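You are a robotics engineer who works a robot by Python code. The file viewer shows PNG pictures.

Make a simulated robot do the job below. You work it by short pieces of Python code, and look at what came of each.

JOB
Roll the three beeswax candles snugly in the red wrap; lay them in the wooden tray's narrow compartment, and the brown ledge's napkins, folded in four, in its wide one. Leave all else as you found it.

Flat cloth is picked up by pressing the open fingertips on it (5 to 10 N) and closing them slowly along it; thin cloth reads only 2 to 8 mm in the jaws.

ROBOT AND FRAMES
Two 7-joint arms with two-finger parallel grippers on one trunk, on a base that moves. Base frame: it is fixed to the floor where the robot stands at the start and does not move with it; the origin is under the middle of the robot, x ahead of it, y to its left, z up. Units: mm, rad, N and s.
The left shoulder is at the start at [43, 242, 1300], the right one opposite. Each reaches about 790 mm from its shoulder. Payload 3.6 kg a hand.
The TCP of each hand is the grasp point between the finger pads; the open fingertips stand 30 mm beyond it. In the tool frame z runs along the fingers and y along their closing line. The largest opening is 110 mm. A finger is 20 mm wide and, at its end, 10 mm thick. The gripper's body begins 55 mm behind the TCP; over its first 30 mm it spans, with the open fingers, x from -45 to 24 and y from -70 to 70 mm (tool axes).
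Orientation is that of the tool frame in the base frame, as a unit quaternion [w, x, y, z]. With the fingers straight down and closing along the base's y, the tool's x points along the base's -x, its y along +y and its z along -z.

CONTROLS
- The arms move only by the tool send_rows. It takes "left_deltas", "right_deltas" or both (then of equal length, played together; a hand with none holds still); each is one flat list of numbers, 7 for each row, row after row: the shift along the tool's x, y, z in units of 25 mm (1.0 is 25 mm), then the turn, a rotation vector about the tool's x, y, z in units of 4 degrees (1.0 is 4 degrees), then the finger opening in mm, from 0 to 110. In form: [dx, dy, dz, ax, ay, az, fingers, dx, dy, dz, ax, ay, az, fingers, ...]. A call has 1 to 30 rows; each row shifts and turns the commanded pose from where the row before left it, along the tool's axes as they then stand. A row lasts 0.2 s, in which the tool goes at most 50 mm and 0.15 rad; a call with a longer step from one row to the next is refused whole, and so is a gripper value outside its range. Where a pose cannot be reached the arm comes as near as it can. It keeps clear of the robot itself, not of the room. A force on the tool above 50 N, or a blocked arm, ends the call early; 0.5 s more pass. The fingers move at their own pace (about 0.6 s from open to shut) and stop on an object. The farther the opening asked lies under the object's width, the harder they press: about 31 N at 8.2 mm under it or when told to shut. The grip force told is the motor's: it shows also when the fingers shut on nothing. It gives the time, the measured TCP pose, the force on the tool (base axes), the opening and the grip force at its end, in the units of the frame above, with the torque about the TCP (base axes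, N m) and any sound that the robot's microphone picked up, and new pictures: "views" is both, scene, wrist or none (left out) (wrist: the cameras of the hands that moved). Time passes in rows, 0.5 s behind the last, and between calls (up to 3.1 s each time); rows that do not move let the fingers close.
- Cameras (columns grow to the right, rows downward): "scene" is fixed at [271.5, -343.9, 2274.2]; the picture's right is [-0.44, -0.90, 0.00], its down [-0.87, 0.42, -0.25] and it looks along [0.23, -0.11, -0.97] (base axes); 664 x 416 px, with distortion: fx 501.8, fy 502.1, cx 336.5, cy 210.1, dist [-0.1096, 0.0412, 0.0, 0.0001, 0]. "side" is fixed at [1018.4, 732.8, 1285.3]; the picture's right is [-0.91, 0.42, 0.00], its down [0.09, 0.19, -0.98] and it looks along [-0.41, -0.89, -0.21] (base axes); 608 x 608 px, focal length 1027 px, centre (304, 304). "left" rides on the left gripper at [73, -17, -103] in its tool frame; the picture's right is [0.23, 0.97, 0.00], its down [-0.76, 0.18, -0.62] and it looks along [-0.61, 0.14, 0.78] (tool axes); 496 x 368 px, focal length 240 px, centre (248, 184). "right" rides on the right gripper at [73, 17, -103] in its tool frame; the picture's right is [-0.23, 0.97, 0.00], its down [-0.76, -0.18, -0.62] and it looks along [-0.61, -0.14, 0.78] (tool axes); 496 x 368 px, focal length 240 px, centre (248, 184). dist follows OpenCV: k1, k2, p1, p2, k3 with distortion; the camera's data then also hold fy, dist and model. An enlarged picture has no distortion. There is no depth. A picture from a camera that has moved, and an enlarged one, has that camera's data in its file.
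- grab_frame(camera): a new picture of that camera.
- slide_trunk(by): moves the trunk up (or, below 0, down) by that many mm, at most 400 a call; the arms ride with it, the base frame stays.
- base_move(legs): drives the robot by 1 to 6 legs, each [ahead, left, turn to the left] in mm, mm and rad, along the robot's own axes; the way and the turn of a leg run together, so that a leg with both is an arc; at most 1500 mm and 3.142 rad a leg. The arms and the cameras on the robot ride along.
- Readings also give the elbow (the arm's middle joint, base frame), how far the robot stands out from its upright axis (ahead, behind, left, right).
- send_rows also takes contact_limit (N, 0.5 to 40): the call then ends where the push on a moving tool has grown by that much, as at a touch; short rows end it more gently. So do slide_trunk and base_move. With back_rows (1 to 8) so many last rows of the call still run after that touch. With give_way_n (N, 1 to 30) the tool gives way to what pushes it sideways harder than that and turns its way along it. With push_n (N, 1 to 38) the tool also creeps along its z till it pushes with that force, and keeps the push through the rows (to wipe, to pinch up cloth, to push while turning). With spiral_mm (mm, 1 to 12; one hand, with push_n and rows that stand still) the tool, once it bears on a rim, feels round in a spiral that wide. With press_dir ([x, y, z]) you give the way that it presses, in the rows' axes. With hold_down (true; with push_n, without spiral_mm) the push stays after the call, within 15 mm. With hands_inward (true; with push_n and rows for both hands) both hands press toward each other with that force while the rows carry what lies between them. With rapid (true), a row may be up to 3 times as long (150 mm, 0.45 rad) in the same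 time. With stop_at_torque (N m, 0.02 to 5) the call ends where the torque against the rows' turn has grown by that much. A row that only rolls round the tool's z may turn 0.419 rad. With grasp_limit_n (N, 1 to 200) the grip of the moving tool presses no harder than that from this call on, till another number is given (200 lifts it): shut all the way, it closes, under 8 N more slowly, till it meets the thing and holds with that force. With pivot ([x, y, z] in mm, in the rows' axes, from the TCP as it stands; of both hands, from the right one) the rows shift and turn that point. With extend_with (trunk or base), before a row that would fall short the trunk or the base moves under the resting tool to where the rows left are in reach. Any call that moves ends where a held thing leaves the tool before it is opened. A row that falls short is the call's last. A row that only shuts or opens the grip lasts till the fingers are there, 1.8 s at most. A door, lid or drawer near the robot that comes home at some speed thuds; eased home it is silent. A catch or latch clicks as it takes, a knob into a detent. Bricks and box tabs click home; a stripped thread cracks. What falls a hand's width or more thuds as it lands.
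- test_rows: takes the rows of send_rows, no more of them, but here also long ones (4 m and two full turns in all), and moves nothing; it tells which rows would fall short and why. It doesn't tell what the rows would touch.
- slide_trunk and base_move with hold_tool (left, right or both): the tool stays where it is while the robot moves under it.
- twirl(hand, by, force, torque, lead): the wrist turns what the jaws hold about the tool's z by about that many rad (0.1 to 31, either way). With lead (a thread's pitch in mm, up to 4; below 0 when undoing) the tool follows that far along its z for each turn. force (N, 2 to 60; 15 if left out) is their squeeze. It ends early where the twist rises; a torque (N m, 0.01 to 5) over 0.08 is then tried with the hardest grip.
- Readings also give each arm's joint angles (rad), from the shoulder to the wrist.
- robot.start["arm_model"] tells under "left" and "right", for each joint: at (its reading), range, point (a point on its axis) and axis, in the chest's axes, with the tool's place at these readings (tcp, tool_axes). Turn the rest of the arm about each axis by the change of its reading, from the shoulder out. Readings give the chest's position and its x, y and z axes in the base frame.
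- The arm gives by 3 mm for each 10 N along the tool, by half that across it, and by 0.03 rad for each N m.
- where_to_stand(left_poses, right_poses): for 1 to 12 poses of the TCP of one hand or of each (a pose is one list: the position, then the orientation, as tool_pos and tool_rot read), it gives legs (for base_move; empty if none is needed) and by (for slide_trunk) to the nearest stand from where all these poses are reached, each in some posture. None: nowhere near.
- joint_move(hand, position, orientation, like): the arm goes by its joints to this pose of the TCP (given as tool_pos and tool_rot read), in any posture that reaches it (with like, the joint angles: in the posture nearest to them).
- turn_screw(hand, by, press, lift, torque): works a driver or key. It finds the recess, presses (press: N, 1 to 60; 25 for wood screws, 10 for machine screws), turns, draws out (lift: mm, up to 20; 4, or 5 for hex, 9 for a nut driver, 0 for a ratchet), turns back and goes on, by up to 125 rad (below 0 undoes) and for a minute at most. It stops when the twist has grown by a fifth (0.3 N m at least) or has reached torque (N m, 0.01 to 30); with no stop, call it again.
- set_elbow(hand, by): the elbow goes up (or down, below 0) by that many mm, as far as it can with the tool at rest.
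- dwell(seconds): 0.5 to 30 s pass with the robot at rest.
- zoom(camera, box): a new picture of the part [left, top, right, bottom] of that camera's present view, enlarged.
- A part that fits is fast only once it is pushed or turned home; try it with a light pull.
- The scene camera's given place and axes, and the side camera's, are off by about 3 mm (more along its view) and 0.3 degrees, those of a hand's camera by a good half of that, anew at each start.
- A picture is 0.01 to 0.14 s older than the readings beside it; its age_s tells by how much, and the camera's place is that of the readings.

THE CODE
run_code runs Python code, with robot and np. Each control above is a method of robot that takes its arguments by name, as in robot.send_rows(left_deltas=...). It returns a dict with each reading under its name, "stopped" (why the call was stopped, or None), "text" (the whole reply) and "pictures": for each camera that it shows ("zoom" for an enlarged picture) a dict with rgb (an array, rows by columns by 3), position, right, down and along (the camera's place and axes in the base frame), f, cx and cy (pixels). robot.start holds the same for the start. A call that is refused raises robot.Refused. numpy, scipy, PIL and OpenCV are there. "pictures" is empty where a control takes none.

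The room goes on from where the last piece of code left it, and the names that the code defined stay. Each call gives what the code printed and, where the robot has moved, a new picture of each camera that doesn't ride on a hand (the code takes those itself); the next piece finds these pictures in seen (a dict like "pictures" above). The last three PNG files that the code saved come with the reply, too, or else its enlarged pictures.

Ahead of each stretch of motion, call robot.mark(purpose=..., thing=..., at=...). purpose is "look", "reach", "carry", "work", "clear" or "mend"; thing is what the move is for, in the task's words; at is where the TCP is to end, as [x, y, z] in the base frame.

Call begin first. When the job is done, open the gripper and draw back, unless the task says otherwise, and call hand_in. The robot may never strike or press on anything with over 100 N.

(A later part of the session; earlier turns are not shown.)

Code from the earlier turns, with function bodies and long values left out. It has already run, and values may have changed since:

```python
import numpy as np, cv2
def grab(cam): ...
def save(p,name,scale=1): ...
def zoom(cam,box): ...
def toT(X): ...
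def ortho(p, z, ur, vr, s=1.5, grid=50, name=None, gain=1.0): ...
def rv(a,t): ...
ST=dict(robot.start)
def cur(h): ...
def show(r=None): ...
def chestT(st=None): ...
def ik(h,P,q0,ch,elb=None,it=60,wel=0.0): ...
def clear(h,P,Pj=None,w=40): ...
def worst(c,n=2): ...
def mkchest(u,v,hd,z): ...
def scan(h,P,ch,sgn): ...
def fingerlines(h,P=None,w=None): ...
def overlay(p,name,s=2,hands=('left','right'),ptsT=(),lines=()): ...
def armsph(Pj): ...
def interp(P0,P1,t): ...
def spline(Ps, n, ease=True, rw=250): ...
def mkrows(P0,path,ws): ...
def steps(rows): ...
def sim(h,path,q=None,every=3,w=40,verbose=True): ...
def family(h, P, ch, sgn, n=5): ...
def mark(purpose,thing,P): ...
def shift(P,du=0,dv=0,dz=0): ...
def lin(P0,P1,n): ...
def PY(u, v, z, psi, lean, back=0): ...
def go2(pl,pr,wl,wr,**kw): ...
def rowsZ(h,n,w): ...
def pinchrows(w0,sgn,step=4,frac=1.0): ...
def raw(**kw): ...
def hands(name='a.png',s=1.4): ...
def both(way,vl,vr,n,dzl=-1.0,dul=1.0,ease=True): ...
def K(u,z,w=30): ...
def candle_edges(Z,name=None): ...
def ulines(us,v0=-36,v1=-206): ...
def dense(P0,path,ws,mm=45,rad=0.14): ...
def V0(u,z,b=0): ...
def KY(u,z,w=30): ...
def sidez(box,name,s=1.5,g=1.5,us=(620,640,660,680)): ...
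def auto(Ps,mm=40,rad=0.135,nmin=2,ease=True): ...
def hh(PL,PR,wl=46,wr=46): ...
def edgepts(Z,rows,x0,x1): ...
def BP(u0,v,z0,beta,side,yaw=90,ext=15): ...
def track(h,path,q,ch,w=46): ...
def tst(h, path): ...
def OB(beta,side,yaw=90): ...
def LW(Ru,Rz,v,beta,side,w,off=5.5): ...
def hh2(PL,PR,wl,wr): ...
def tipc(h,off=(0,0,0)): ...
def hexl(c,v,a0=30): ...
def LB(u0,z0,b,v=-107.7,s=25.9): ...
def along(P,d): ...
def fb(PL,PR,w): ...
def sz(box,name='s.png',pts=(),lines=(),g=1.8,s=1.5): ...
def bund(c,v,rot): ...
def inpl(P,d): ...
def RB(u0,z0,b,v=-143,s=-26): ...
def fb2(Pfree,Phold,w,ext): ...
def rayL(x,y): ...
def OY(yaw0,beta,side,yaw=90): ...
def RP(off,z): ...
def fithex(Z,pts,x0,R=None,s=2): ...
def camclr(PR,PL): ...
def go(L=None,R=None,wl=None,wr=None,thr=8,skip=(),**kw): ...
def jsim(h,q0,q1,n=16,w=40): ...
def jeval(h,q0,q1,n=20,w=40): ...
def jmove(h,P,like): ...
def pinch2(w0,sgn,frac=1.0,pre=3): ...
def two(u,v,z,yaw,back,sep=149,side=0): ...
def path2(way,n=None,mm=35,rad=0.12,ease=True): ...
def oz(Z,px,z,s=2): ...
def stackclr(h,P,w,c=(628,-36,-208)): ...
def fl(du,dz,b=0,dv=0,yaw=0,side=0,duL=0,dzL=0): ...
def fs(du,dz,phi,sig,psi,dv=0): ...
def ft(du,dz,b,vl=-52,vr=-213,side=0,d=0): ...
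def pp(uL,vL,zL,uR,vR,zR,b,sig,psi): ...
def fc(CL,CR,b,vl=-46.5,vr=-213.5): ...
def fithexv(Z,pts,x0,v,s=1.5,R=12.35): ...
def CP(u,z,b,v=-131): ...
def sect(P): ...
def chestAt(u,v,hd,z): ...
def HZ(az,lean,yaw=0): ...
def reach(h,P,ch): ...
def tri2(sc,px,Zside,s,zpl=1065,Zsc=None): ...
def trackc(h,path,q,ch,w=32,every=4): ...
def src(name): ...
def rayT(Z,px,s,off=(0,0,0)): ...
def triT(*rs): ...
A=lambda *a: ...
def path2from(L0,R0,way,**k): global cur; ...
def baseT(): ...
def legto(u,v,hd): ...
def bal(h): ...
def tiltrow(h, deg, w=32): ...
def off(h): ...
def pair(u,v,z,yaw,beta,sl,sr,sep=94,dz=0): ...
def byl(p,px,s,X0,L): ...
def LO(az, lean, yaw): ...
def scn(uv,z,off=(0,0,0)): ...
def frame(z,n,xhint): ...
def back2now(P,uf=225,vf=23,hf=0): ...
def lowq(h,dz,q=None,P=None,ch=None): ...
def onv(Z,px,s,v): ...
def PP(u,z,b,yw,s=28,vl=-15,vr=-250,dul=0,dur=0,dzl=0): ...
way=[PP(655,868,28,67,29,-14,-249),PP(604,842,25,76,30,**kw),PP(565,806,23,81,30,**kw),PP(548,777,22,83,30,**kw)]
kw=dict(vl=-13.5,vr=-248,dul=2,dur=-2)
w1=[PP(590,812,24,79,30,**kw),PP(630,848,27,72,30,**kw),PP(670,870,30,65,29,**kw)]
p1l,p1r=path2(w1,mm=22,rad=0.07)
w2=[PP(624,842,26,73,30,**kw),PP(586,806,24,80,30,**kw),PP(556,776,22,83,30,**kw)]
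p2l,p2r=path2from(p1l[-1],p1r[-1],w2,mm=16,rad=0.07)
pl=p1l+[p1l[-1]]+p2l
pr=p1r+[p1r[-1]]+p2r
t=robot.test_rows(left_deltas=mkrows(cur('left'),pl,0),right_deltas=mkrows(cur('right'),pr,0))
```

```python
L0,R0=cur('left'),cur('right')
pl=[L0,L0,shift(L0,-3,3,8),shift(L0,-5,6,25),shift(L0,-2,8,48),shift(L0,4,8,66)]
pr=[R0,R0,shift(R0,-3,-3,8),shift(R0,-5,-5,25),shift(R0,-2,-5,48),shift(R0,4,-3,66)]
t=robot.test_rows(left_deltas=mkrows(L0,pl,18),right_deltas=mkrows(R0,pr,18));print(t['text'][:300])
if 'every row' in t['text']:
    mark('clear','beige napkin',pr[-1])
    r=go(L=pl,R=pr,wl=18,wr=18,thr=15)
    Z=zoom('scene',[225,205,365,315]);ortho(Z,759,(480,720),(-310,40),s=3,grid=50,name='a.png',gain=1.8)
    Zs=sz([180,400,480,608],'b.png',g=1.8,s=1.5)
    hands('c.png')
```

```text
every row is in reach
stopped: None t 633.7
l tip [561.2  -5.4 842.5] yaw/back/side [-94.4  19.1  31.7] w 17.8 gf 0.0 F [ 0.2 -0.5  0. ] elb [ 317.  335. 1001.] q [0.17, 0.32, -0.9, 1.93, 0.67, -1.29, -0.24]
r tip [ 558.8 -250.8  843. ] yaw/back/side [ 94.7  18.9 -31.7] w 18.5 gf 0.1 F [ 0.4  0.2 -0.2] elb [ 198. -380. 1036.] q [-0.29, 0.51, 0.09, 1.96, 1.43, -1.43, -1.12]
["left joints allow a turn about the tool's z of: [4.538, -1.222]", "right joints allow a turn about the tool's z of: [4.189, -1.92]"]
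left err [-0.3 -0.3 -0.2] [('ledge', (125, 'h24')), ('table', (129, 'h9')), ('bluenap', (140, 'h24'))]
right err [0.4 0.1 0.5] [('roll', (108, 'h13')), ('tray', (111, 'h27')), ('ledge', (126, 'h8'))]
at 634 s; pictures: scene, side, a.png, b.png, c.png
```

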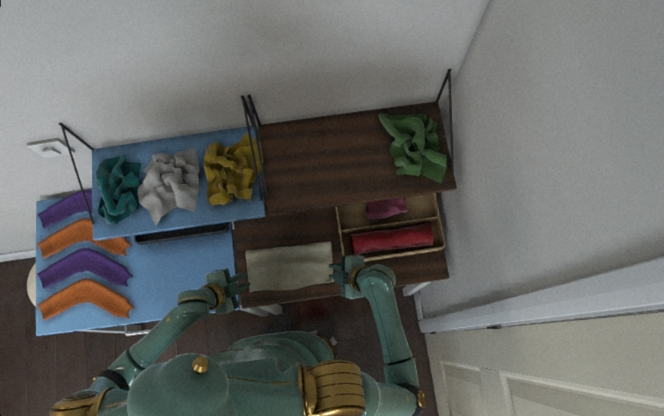

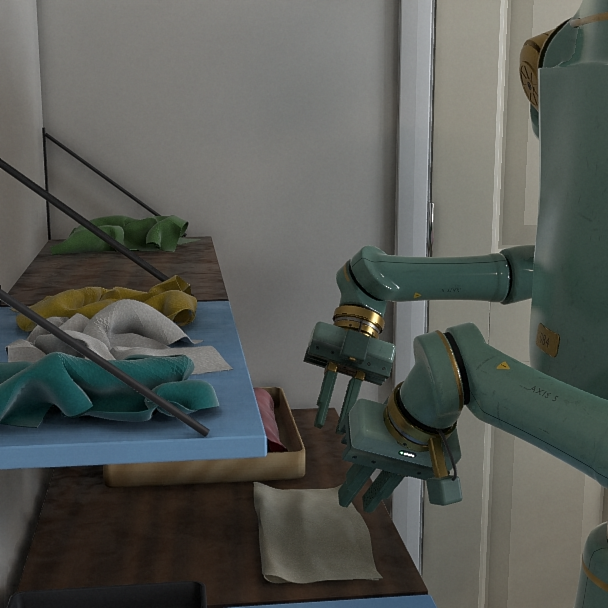

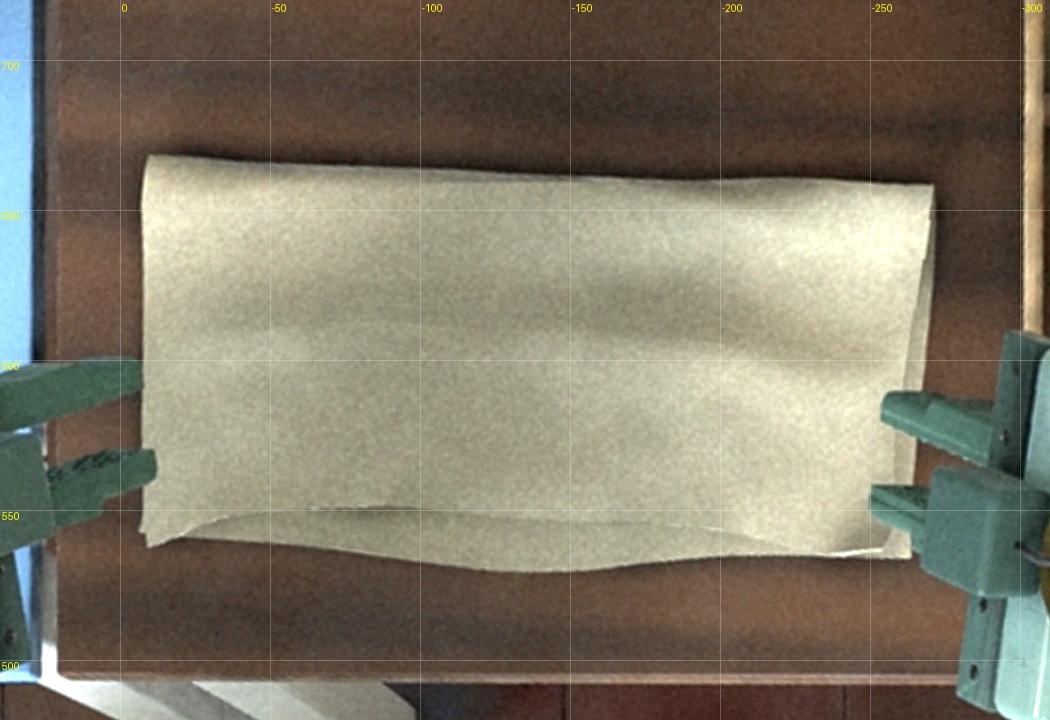

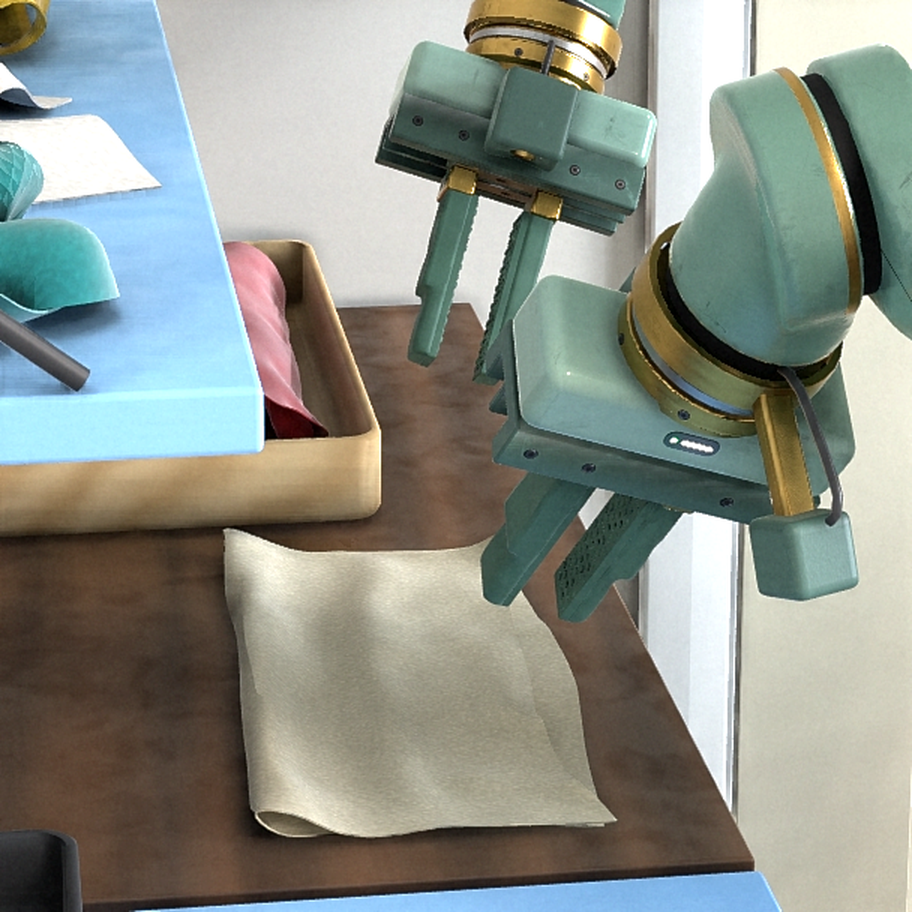

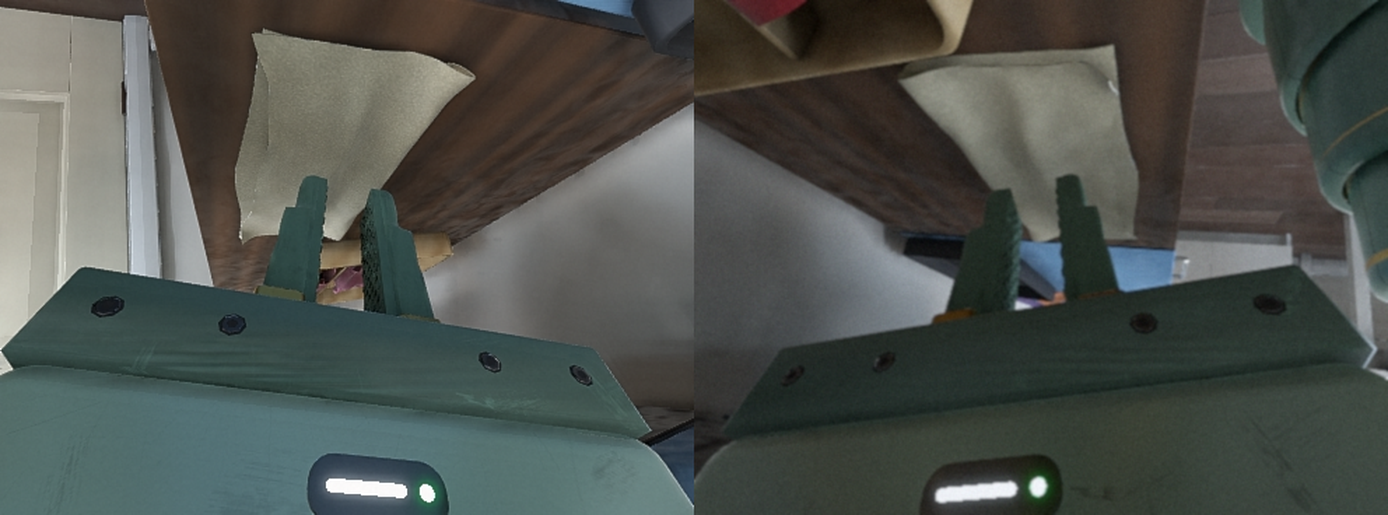

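```python
ub,vb,hb=baseT();print(ub,vb,hb,chestT()[0],chestAt(ub,vb,hb,1300)[0])
def ride(P,u1,v1,h1):
    Rz=rv([0,0,1],np.radians(h1-hb));return (Rz@(P[0]-A(ub,vb,0))+A(u1,v1,0),Rz@P[1])
L1,R1=ride(cur('left'),229,18,-21),ride(cur('right'),229,18,-21);print(L1[0],R1[0])
qs={}
for h,P in(('left',L1),('right',R1)):
    q=np.array(ST[h+'_joint angles'])
    for z in np.linspace(1300,1200,5):
        q,e,Pj=ik(h,P,q,chestAt(229,18,-21,z))
    qs[h]=q;print(h,e,Pj[3].round(),q.round(2),worst(clear(h,P,Pj,20)),np.linalg.norm(Pj[5]-Pj[1]))
ch2=chestAt(229,18,-21,1200)
YW=-2.2
Lp=(A(543+9.5-3-4,-135+13,790),OY(YW,18,-0.8,0));Rp=(A(647,-139+2,790),OY(YW,3,1.1,180))
print(hh2(Lp,Rp,36,32))
wayA=[((A(535,-120,835),OY(-10,18,15,-45)),(A(540,-300,860),OY(-10,12,-20,110))),
((A(535,-120,815),OY(YW,18,3,-10)),(A(620,-215,835),OY(-5,6,-8,155))),(Lp,Rp)]
a,b=path2from(L1,R1,wayA,mm=35,rad=0.13);print(len(a),min(hh2(x,y,36,32)[0] for x,y in zip(a,b)))
ql=trackc('left',a,qs['left'],ch2,w=36);qr=trackc('right',b,qs['right'],ch2,w=32)
CW=[(594,-140,790,-2.2,0,18,3,100),(584,-146,835,-10,0,18,2,100),(570,-168,856,-36,0,18,0,100),(568,-203,893,-66,4,20,0,100),(592,-262,922,-87,18,22,0,100),(640,-325,922,-90,40,25,1,100),(685,-365,914,-90,56,27,2,100),(740,-385,903,-90,67,28,3,100),(790,-388,893,-90,72,28,3,100),(843,-394,890,-90,72,28,3,100),(812,-394,870,-90,62,28,3,100),(750,-394,823,-90,38,28,3,100),(723,-394,800,-90,27,28,3,100)]
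a2,b2=path2from(a[-1],b[-1],[pair(*c) for c in CW],mm=30,rad=0.1)
trackc('left',a2,ql,ch2,w=4);trackc('right',b2,qr,ch2,w=4)
```

```text
219.81978869170973 16.436255642088643 -0.04710009002935267 [ 246.4   16.9 1301.4] [ 243.9   16.4 1300. ]
[ 540.  -124.5  842.5] [ 450.  -352.8  843. ]
left 0.013084847861641387 [450. 257. 894.] [ 0.2  0.3 -0.8  2.3  0.8 -1.8  0. ] [('table', (93, 'a9')), ('ledge', (125, 'h26'))] 308.69916321119143
right 0.011126213045894852 [  60. -397.  975.] [-0.3  0.7  0.2  2.3  1.6 -1.6 -0.8] [('frame', (138, 'h0')), ('wallR', (150, 'h0'))] 298.25429010920885
(35, 5, 6)
23 35
0 [ 540. -124.  842.] e0 elb [444. 252. 892.] [0.23, 0.24, -0.84, 2.27, 0.82, -1.82, 0.05]
4 [ 537. -122.  841.] e0 elb [403. 220. 885.] [0.14, 0.1, -0.81, 2.26, 0.71, -2.0, 0.34]
8 [ 535. -120.  836.] e0 elb [346. 165. 891.] [0.03, -0.14, -0.75, 2.2, 0.54, -2.2, 0.67]
12 [ 535. -120.  827.] e0 elb [311. 129. 905.] [-0.04, -0.29, -0.74, 2.1, 0.27, -2.21, 1.0]
16 [ 535. -120.  814.] e0 elb [308. 108. 913.] [-0.03, -0.36, -0.74, 1.98, 0.17, -2.26, 1.41]
20 [ 542. -121.  797.] e0 elb [311. 103. 915.] [-0.02, -0.38, -0.71, 1.89, 0.11, -2.2, 1.52]
22 [ 546. -122.  790.] e0 elb [315. 102. 914.] [-0.01, -0.38, -0.7, 1.86, 0.1, -2.19, 1.56]
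left min [('table', (93, 'a9', 0)), ('ledge', (126, 'h26', 0)), ('bluenap', (140, 'h0', 0))]
0 [ 456. -351.  845.] e0 elb [  69. -405.  976.] [-0.28, 0.72, 0.19, 2.3, 1.6, -1.56, -0.78]
4 [ 488. -335.  855.] e0 elb [ 123. -439.  977.] [-0.01, 0.8, -0.05, 2.27, 1.62, -1.68, -0.74]
8 [ 532. -306.  860.] e0 elb [ 207. -451.  973.] [0.36, 0.75, -0.39, 2.18, 1.66, -1.9, -0.72]
12 [ 582. -264.  853.] e0 elb [ 296. -425.  967.] [0.64, 0.55, -0.66, 2.0, 1.66, -2.13, -0.94]
16 [ 622. -212.  834.] e0 elb [ 359. -377.  964.] [0.77, 0.33, -0.84, 1.81, 1.57, -2.25, -1.24]
20 [ 642. -158.  803.] e0 elb [ 396. -323.  964.] [0.82, 0.13, -0.98, 1.59, 1.43, -2.26, -1.51]
22 [ 647. -137.  790.] e0 elb [ 406. -303.  965.] [0.83, 0.06, -1.03, 1.51, 1.37, -2.23, -1.62]
right min [('ledge', (6, 'h0', 22)), ('bluenap', (25, 'h0', 22)), ('rod', (50, 'h0', 22))]
0 [ 541. -126.  791.] e0 elb [313. 103. 914.] [-0.01, -0.38, -0.72, 1.86, 0.11, -2.18, 1.56]
4 [ 532. -125.  837.] e0 elb [316.  99. 915.] [0.01, -0.38, -0.78, 2.0, 0.27, -2.41, 1.53]
8 [ 528. -126.  849.] e0 elb [323. 107. 910.] [0.02, -0.34, -0.79, 2.08, 0.41, -2.47, 1.34]
12 [ 529. -129.  865.] e0 elb [336. 109. 907.] [0.06, -0.32, -0.77, 2.14, 0.58, -2.55, 1.11]
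16 [ 544. -143.  890.] e0 elb [356.  91. 912.] [0.15, -0.36, -0.71, 2.15, 0.78, -2.67, 0.86]
20 [ 575. -184.  919.] e0 elb [425.  82. 919.] [0.38, -0.3, -0.77, 2.04, 0.89, -2.61, 0.65]
24 [ 623. -246.  922.] e0 elb [524.  96. 947.] [0.71, -0.12, -1.06, 1.83, 0.66, -2.12, 0.5]
28 [ 683. -303.  914.] e0 elb [569.  80. 988.] [0.94, -0.11, -1.34, 1.51, 0.29, -1.69, 0.48]
32 [ 771. -325.  896.] e0 elb [ 586.   62. 1021.] [1.09, -0.14, -1.52, 1.11, 0.01, -1.31, 0.55]
36 [ 835. -332.  885.] e0 elb [ 588.   38. 1047.] [1.18, -0.21, -1.56, 0.78, 0.01, -1.01, 0.54]
40 [ 782. -332.  850.] e0 elb [ 588.   51. 1033.] [1.13, -0.17, -1.46, 0.95, 0.31, -1.1, 0.41]
44 [ 747. -332.  822.] e0 elb [ 585.   53. 1027.] [1.1, -0.17, -1.39, 0.98, 0.54, -1.11, 0.32]
48 [ 721. -332.  800.] e0 elb [ 580.   52. 1023.] [1.07, -0.18, -1.34, 0.95, 0.72, -1.1, 0.24]
left min [('ledge', (27, 'a14', 36)), ('roll', (39, 'h7', 48)), ('tray', (40, 'h9', 48))]
0 [ 643. -144.  791.] e0 elb [ 400. -311.  963.] [0.82, 0.09, -1.02, 1.54, 1.39, -2.23, -1.62]
4 [ 632. -157.  837.] e0 elb [ 409. -331.  978.] [0.89, 0.14, -1.0, 1.67, 1.65, -2.45, -1.26]
8 [ 619. -180.  849.] e0 elb [ 404. -360.  989.] [0.93, 0.23, -1.02, 1.74, 1.77, -2.47, -0.95]
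12 [ 603. -210.  865.] e0 elb [ 392. -396. 1003.] [0.96, 0.36, -1.03, 1.85, 1.86, -2.44, -0.63]
16 [ 589. -244.  890.] e0 elb [ 371. -436. 1023.] [1.0, 0.51, -1.01, 1.98, 1.91, -2.38, -0.32]
20 [ 592. -295.  919.] e0 elb [ 325. -467. 1025.] [0.91, 0.67, -0.84, 2.13, 1.75, -2.24, -0.2]
24 [ 624. -358.  922.] e0 elb [ 258. -465.  993.] [0.6, 0.74, -0.53, 2.17, 1.26, -1.81, -0.56]
28 [ 685. -415.  914.] e0 elb [ 224. -442.  965.] [0.41, 0.69, -0.37, 1.98, 0.83, -1.11, -1.01]
32 [ 773. -437.  896.] e0 elb [ 278. -411.  949.] [0.53, 0.51, -0.43, 1.57, 0.64, -0.58, -1.31]
36 [ 837. -444.  885.] e0 elb [ 344. -405.  975.] [0.76, 0.42, -0.56, 1.23, 0.71, -0.49, -1.42]
40 [ 784. -444.  850.] e0 elb [ 323. -421.  975.] [0.72, 0.5, -0.56, 1.39, 0.83, -0.92, -1.24]
44 [ 749. -444.  822.] e0 elb [ 326. -428.  983.] [0.75, 0.52, -0.6, 1.4, 0.97, -1.23, -1.14]
48 [ 723. -444.  800.] e0 elb [ 334. -428.  988.] [0.79, 0.51, -0.63, 1.36, 1.07, -1.43, -1.09]
right min [('ledge', (10, 'h0', 0)), ('bluenap', (31, 'h0', 2)), ('roll', (36, 'h23', 48))]
at 634 s; pictures: none, as the robot has not moved
```

```python
mark('reach','beige napkin',R1)
r=robot.base_move(legs=[legto(229,18,-21)]);show(r);print(baseT())
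if r['stopped'] is None:
    r=robot.slide_trunk(by=-100,hold_tool='both');show(r);print(chestT()[0])
Z=zoom('scene',[225,205,365,315]);ortho(Z,759,(480,720),(-310,40),s=3,grid=50,name='a.png',gain=1.8)
hands('c.png')
```

```text
stopped: None t 635.3
l tip [ 540.2 -122.6  842.2] yaw/back/side [-112.2    7.4   36. ] w 17.8 gf 0.0 F [-0.1 -0.6  0.1] elb [ 433.  283. 1001.] q [0.17, 0.32, -0.9, 1.93, 0.67, -1.29, -0.24]
r tip [ 450.4 -350.6  842.2] yaw/back/side [ 74.6  28.7 -23.5] w 18.5 gf 0.0 F [0.1 0.7 0.2] elb [  68. -343. 1036.] q [-0.29, 0.51, 0.09, 1.96, 1.43, -1.43, -1.12]
(np.float64(236.58672824575726), np.float64(21.125577340470613), np.float64(-20.960059612304402))
stopped: None t 637.5
l tip [ 540.5 -123.1  842.6] yaw/back/side [-112.2    7.4   36. ] w 17.8 gf 0.0 F [-0.4 -0.5 -0.1] elb [451. 259. 896.] q [0.24, 0.26, -0.84, 2.26, 0.84, -1.77, 0.0]
r tip [ 450.6 -350.5  842.5] yaw/back/side [ 74.4  28.8 -23.5] w 18.5 gf 0.1 F [0.3 0.4 0.1] elb [  60. -394.  977.] q [-0.34, 0.7, 0.22, 2.31, 1.59, -1.54, -0.8]
[ 277.7    1.6 1201.2]
at 638 s; pictures: scene, side, a.png, c.png
```

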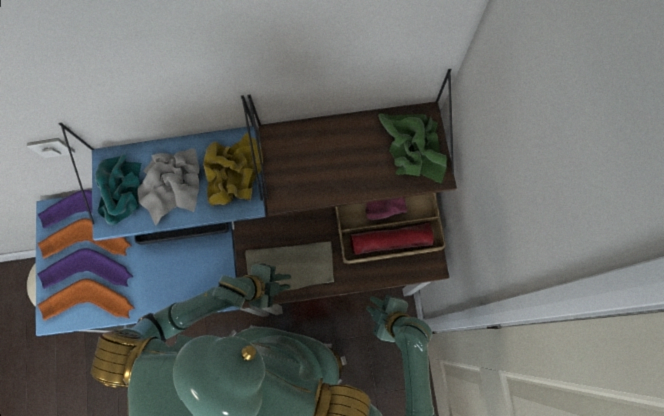

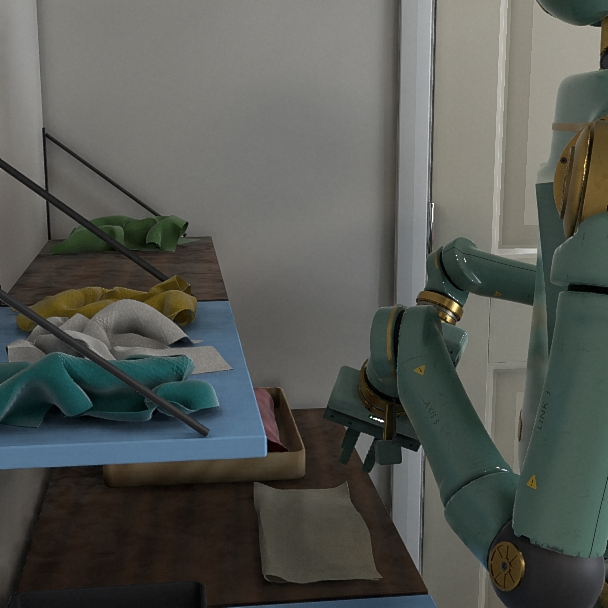

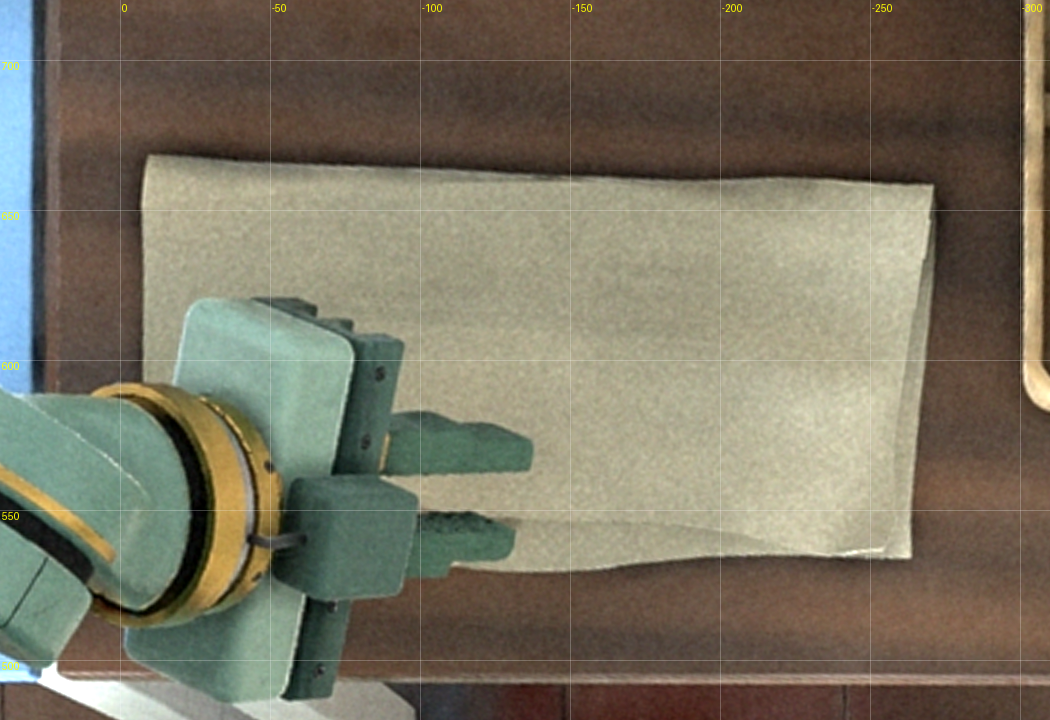

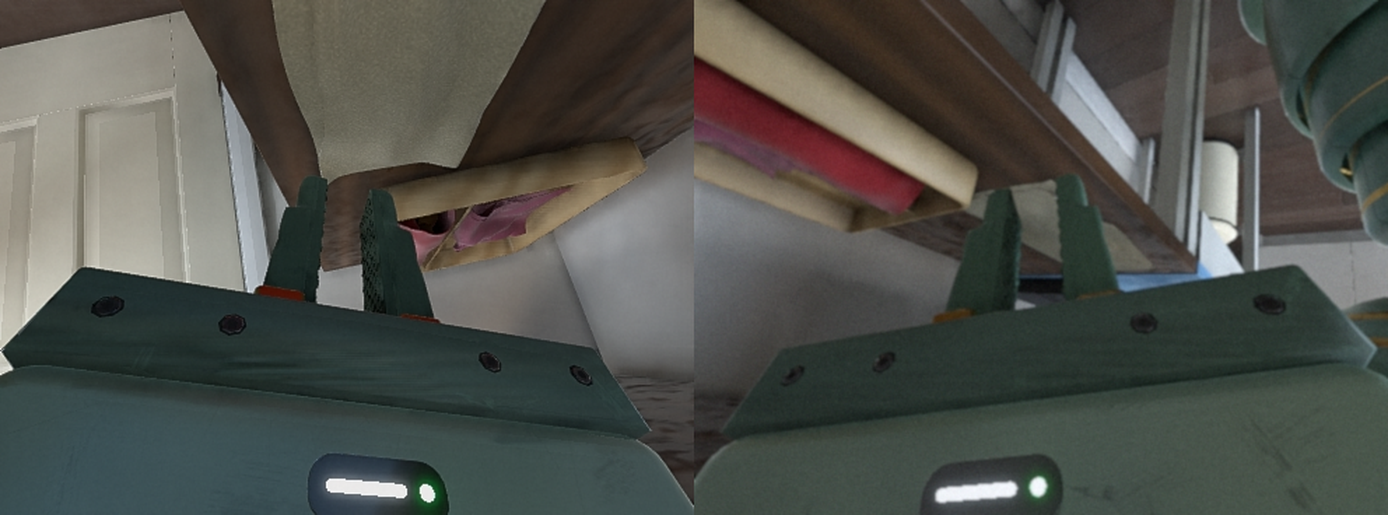

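```python
Lp=(A(549,-122,782),OY(-3,19,-0.8,0));Rp=(A(649,-137.5,782),OY(-2.2,7,1.1,180))
print(hh2(Lp,Rp,36,32))
wayA=[((A(538,-121,835),OY(-10,18,15,-45)),(A(540,-300,860),OY(-10,14,-20,110))),
((A(542,-121,812),OY(-3,19,3,-10)),(A(622,-215,830),OY(-5,10,-8,155))),(Lp,Rp)]
pl,pr=path2(wayA,mm=35,rad=0.13);print(len(pl),min(hh2(x,y,36,32)[0] for x,y in zip(pl,pr)))
ql=sim('left',pl,w=36,every=6);qr=sim('right',pr,w=32,every=6)
t=robot.test_rows(left_deltas=mkrows(cur('left'),pl,36),right_deltas=mkrows(cur('right'),pr,32));print(t['text'][:600])
if 'every row' in t['text']:
    mark('reach','beige napkin',pr[-1])
    r=go(L=pl,R=pr,wl=36,wr=32,thr=12)
    hands('c.png')
    Zs=sz([180,400,480,608],'b.png',g=1.8,s=1.5)
```

```text
(26, 5, 6)
23 26
0 [ 540. -123.  843.] e0 elb [444. 255. 893.] [0.22, 0.24, -0.84, 2.26, 0.82, -1.8, 0.05] [('table', (94, 'a9')), ('ledge', (126, 'h26'))]
6 [ 538. -121.  839.] e0 elb [376. 195. 886.] [0.08, -0.02, -0.78, 2.23, 0.62, -2.1, 0.5] [('table', (123, 'a9')), ('ledge', (134, 'h24'))]
12 [ 539. -121.  827.] e0 elb [316. 132. 906.] [-0.04, -0.29, -0.75, 2.08, 0.27, -2.19, 0.99] [('table', (139, 'h27')), ('ledge', (158, 'h24'))]
18 [ 544. -121.  801.] e0 elb [307. 106. 917.] [-0.05, -0.38, -0.71, 1.91, 0.07, -2.15, 1.41] [('table', (115, 'h27')), ('tray', (158, 'h7'))]
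22 [ 549. -122.  782.] e0 elb [312. 105. 916.] [-0.03, -0.38, -0.69, 1.83, 0.04, -2.1, 1.5] [('table', (96, 'h27')), ('tray', (142, 'h7'))]
left min [('table', (94, 'a9', 0)), ('ledge', (126, 'h26', 0)), ('bluenap', (140, 'h0', 0)), ('tray', (142, 'h7', 22))]
0 [ 456. -349.  845.] e0 elb [  68. -401.  977.] [-0.3, 0.72, 0.19, 2.3, 1.59, -1.55, -0.79] [('frame', (141, 'h3')), ('wallR', (153, 'h3'))]
6 [ 509. -321.  858.] e0 elb [ 157. -444.  976.] [0.13, 0.79, -0.19, 2.25, 1.61, -1.76, -0.76] [('wallR', (136, 'a9')), ('roll', (150, 'h9'))]
12 [ 583. -264.  851.] e0 elb [ 286. -422.  962.] [0.58, 0.56, -0.63, 2.04, 1.58, -2.08, -0.99] [('ledge', (84, 'h10')), ('roll', (117, 'h28'))]
18 [ 636. -184.  813.] e0 elb [ 368. -350.  956.] [0.74, 0.25, -0.91, 1.75, 1.38, -2.18, -1.44] [('ledge', (35, 'h0')), ('bluenap', (80, 'h0'))]
22 [ 649. -138.  782.] e0 elb [ 395. -307.  958.] [0.78, 0.1, -1.04, 1.56, 1.25, -2.14, -1.67] [('ledge', (22, 'h0')), ('bluenap', (41, 'h0'))]
right min [('ledge', (22, 'h0', 22)), ('bluenap', (41, 'h0', 22)), ('rod', (65, 'h0', 22)), ('table', (100, 'h27', 22))]
every row is in reach
stopped: None t 643.4
l tip [ 549.4 -122.1  781.3] yaw/back/side [-2.6 19.  -0.1] w 35.8 gf 0.0 F [-0.1 -0.3  0. ] elb [421. 146. 897.] q [0.29, -0.1, -0.98, 1.83, 0.69, -2.46, 2.15]
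r tip [ 648.7 -136.8  781.8] yaw/back/side [177.9   6.8   1.7] w 32.5 gf 0.1 F [0.1 1.  0.3] elb [ 396. -306.  959.] q [0.78, 0.09, -1.05, 1.56, 1.25, -2.14, -1.66]
["left joints allow a turn about the tool's z of: [2.967, 0.0]", "right joints allow a turn about the tool's z of: [1.222, -1.396]"]
left err [ 0.4 -0.1 -0.7] [('table', (95, 'h27')), ('tray', (141, 'h7')), ('ledge', (164, 'h0'))]
right err [-0.3  0.7 -0.2] [('ledge', (22, 'h0')), ('bluenap', (40, 'h0')), ('rod', (65, 'h0'))]
at 643 s; pictures: scene, side, c.png, b.png
```

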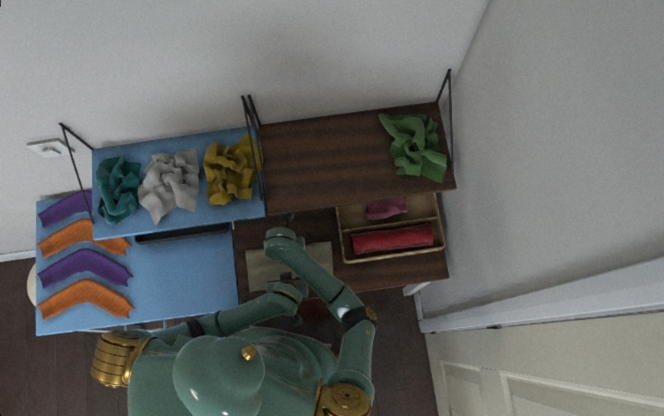

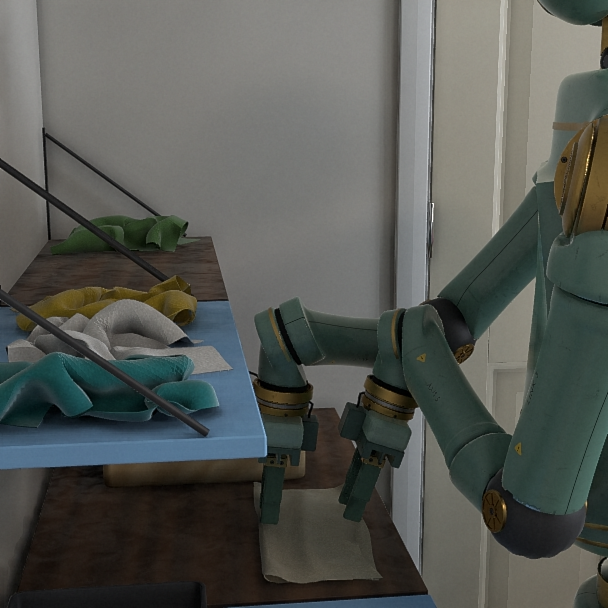

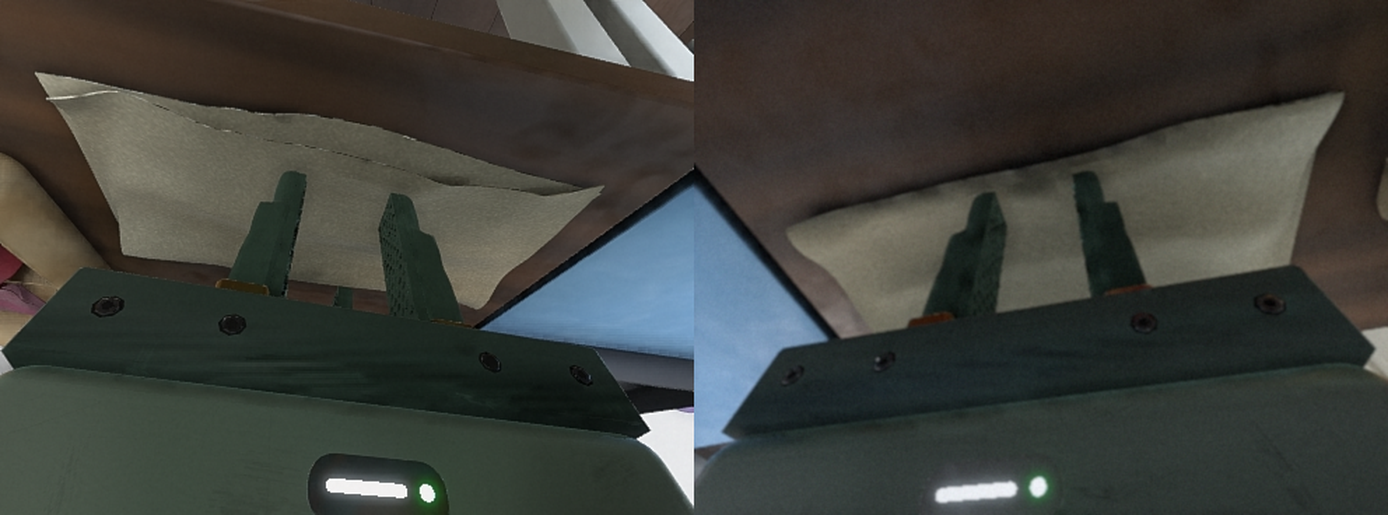

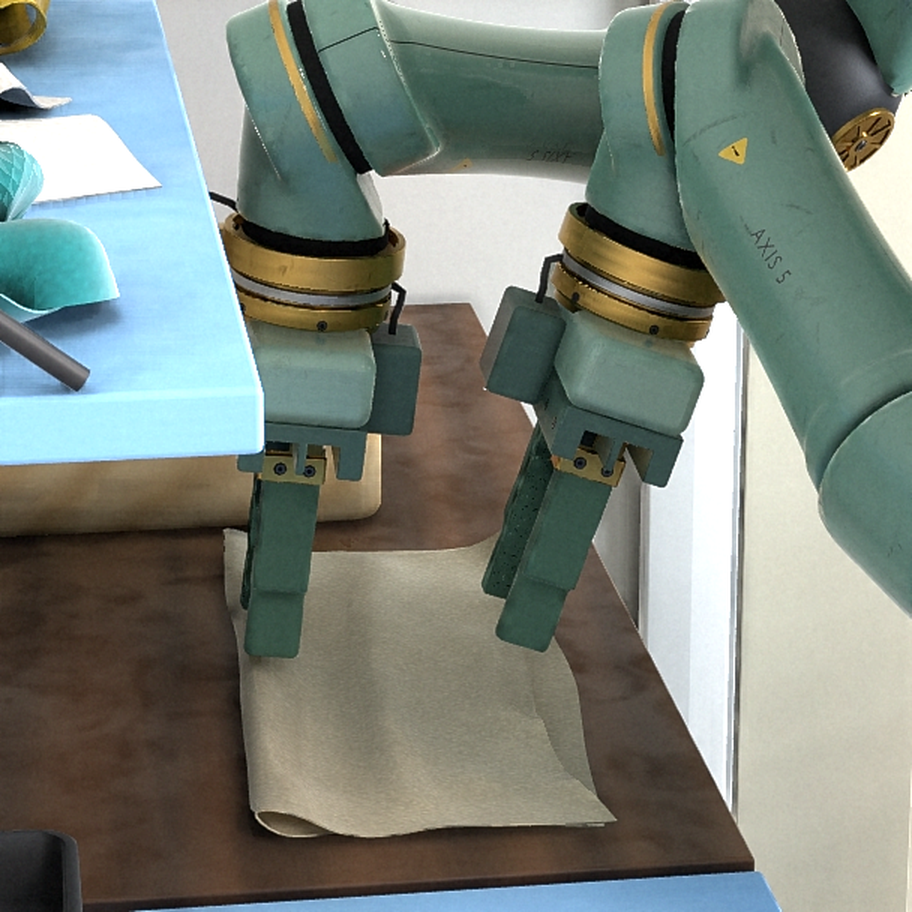

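```python
pL=grab('left');pR=grab('right')
ZL=zoom('left',[130,50,370,200]);ZR=zoom('right',[130,60,370,210])
ortho(ZL,758,(505,585),(-190,-55),s=7,grid=10,name='a.png',gain=1.5)
ortho(ZR,763,(620,700),(-205,-70),s=7,grid=10,name='b.png',gain=1.8)
I1=ortho(pL,758,(490,700),(-290,40),s=2,grid=50,gain=1.5);I2=ortho(pR,763,(490,700),(-290,40),s=2,grid=50,gain=1.8)
save(np.hstack([np.array(I1),np.array(I2)]),'c.png')
```

```text
at 643 s; pictures: a.png, b.png, c.png
```

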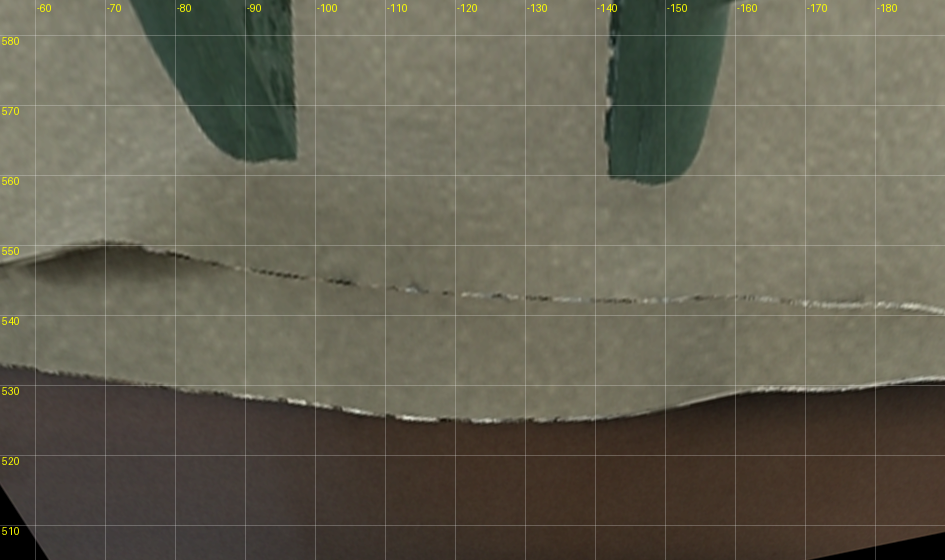

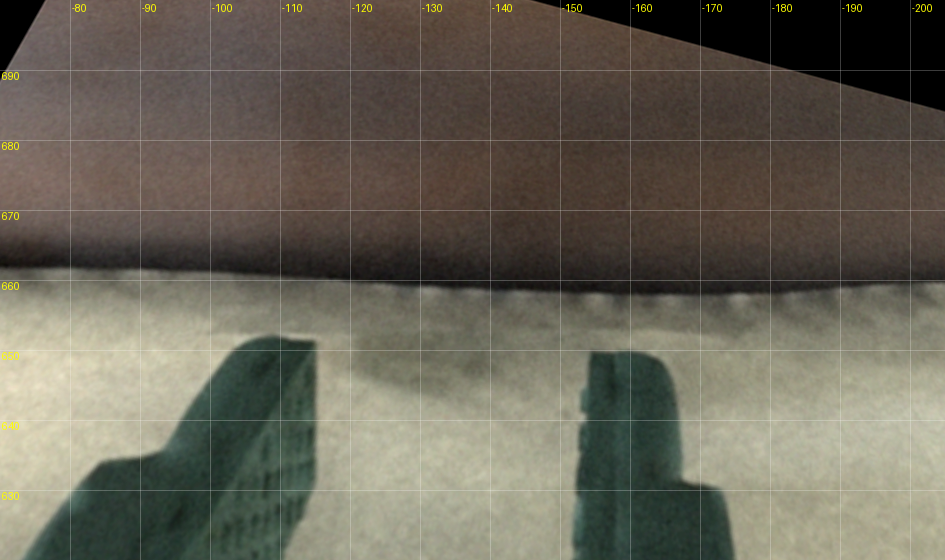

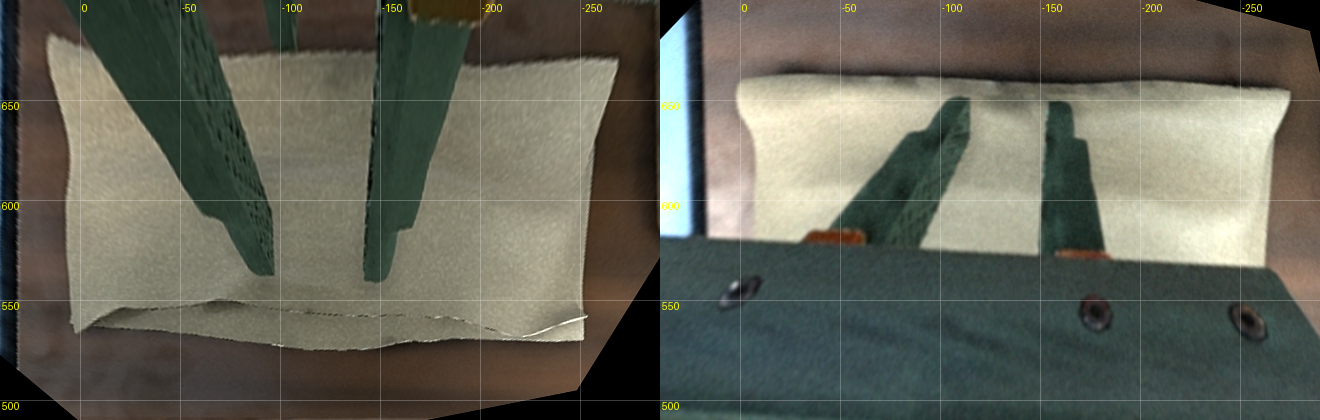

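```python
F0={h:toT(ST[h+'_force']) for h in('left','right')};T0={h:toT(ST[h+'_torque']) for h in('left','right')}
Lq=(A(547,-123.5,764),OY(-3.5,19,-0.8,0));Rq=(A(648,-136.8,763.5),OY(-2.2,7,1.1,180))
pl,pr=path2([(Lq,Rq)],mm=8)
mark('reach','beige napkin',Rq)
r=go(L=pl,R=pr,wl=36,wr=32,thr=12)
if r is not None:
    r=raw(left_deltas=[0.,0,0,0,0,0,36.]*5,right_deltas=[0.,0,0,0,0,0,32.]*5,push_n=8)
    bal('left');bal('right')
    ZL=zoom('left',[130,50,370,200]);ZR=zoom('right',[130,60,370,210])
    save(np.hstack([ZL['rgb'],ZR['rgb']]),'c.png',1.4)
```

```text
stopped: None t 644.5
l tip [ 547.1 -122.9  764.2] yaw/back/side [-3.8 19.   0.7] w 35.8 gf 0.1 F [-0.  -0.5  0.1] elb [434. 156. 897.] q [0.32, -0.05, -1.03, 1.8, 0.69, -2.37, 2.15]
r tip [ 648.2 -137.1  762.7] yaw/back/side [177.9   7.    1.2] w 32.5 gf 0.0 F [0.  0.3 0.3] elb [ 391. -306.  955.] q [0.77, 0.1, -1.06, 1.52, 1.19, -2.05, -1.72]
["left joints allow a turn about the tool's z of: [2.967, -0.175]", "right joints allow a turn about the tool's z of: [1.222, -1.396]"]
left err [0.1 0.6 0.2] [('table', (78, 'h27')), ('tray', (135, 'h7')), ('roll', (160, 'h7'))]
right err [ 0.2 -0.3 -0.8] [('ledge', (33, 'h0')), ('bluenap', (52, 'h0')), ('rod', (75, 'h0'))]
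stopped: None t 645.6
l tip [ 547.7 -123.5  760.5] yaw/back/side [-3.8 19.   0.7] w 35.8 gf 0.1 F [-1.8 -0.3  9.3] elb [437. 157. 897.] q [0.33, -0.05, -1.03, 1.78, 0.68, -2.35, 2.15]
r tip [ 648.4 -137.1  761. ] yaw/back/side [177.8   7.    1.4] w 32.5 gf 0.0 F [-0.6  0.   8.7] elb [ 392. -306.  955.] q [0.77, 0.1, -1.07, 1.51, 1.18, -2.04, -1.73]
[]
left F [-1.7  0.1  9.3] T [0.1 0.1 0. ] offset along tool y (mm) 10.7 tool y [0.1 1.  0. ]
right F [-0.7 -1.   8.4] T [0.  0.1 0. ] offset along tool y (mm) -8.3 tool y [-0. -1.  0.]
at 646 s; pictures: scene, side, c.png
```

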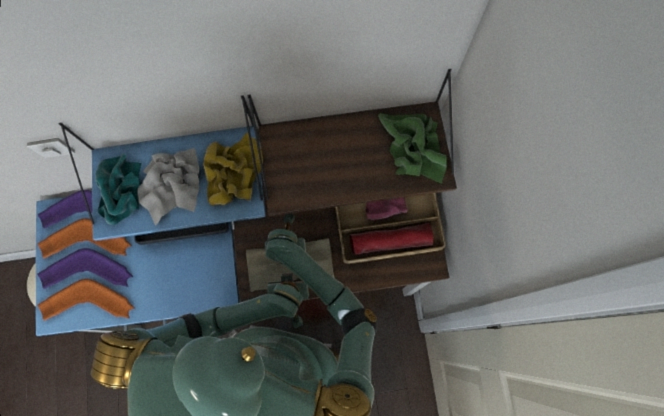

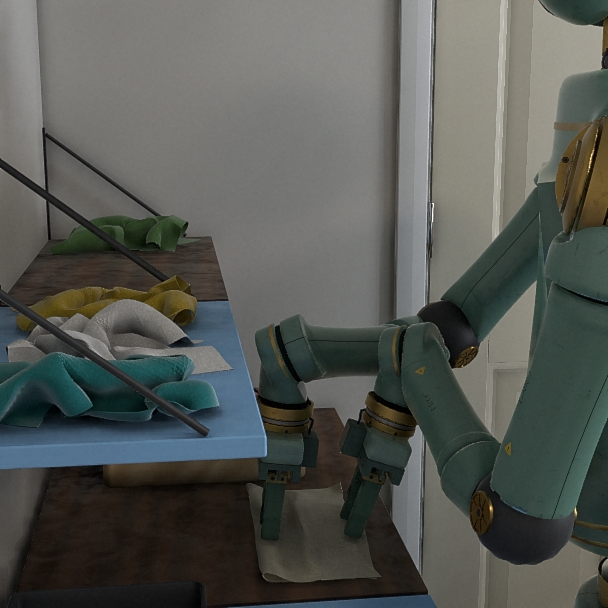

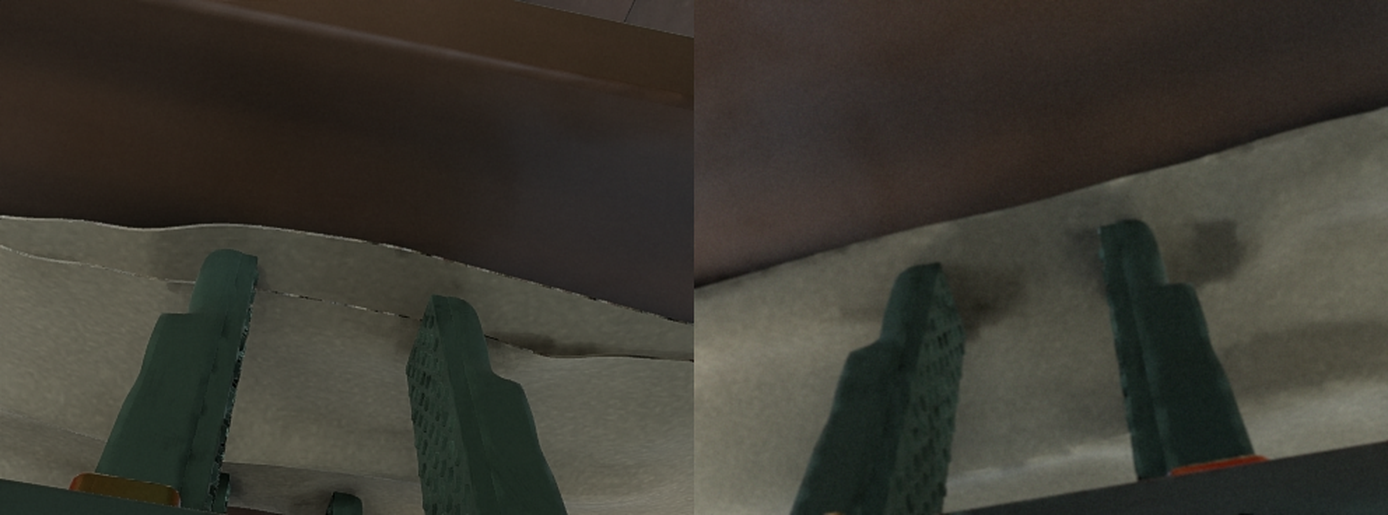

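```python
ld=tiltrow('left',0.35,36)+pinch2(36,0,pre=0)
rd=tiltrow('right',-0.3,32)+[0.,0,0,0,0,0,32.]+pinch2(32,0,pre=0)
print(len(ld),len(rd))
mark('work','beige napkin',cur('right'))
r=raw(left_deltas=ld,right_deltas=rd,push_n=8)
ZL=zoom('left',[130,50,370,200]);ZR=zoom('right',[130,60,370,210])
save(np.hstack([ZL['rgb'],ZR['rgb']]),'c.png',1.4)
Zs=sz([220,440,420,608],'b.png',g=1.8,s=1.5)
```

```text
70 70
stopped: None t 653.8
l tip [ 548.3 -123.7  760.5] yaw/back/side [-3.8 19.   0.5] w 3.8 gf 5.8 F [-0.2 -0.6  8.1] elb [435. 156. 897.] q [0.32, -0.05, -1.03, 1.78, 0.68, -2.35, 2.14]
r tip [ 648.7 -136.8  761. ] yaw/back/side [177.7   7.    1. ] w 5.0 gf 7.8 F [-1.5 -0.2  8. ] elb [ 392. -306.  955.] q [0.77, 0.1, -1.06, 1.51, 1.19, -2.04, -1.73]
[]
at 654 s; pictures: scene, side, c.png, b.png
```

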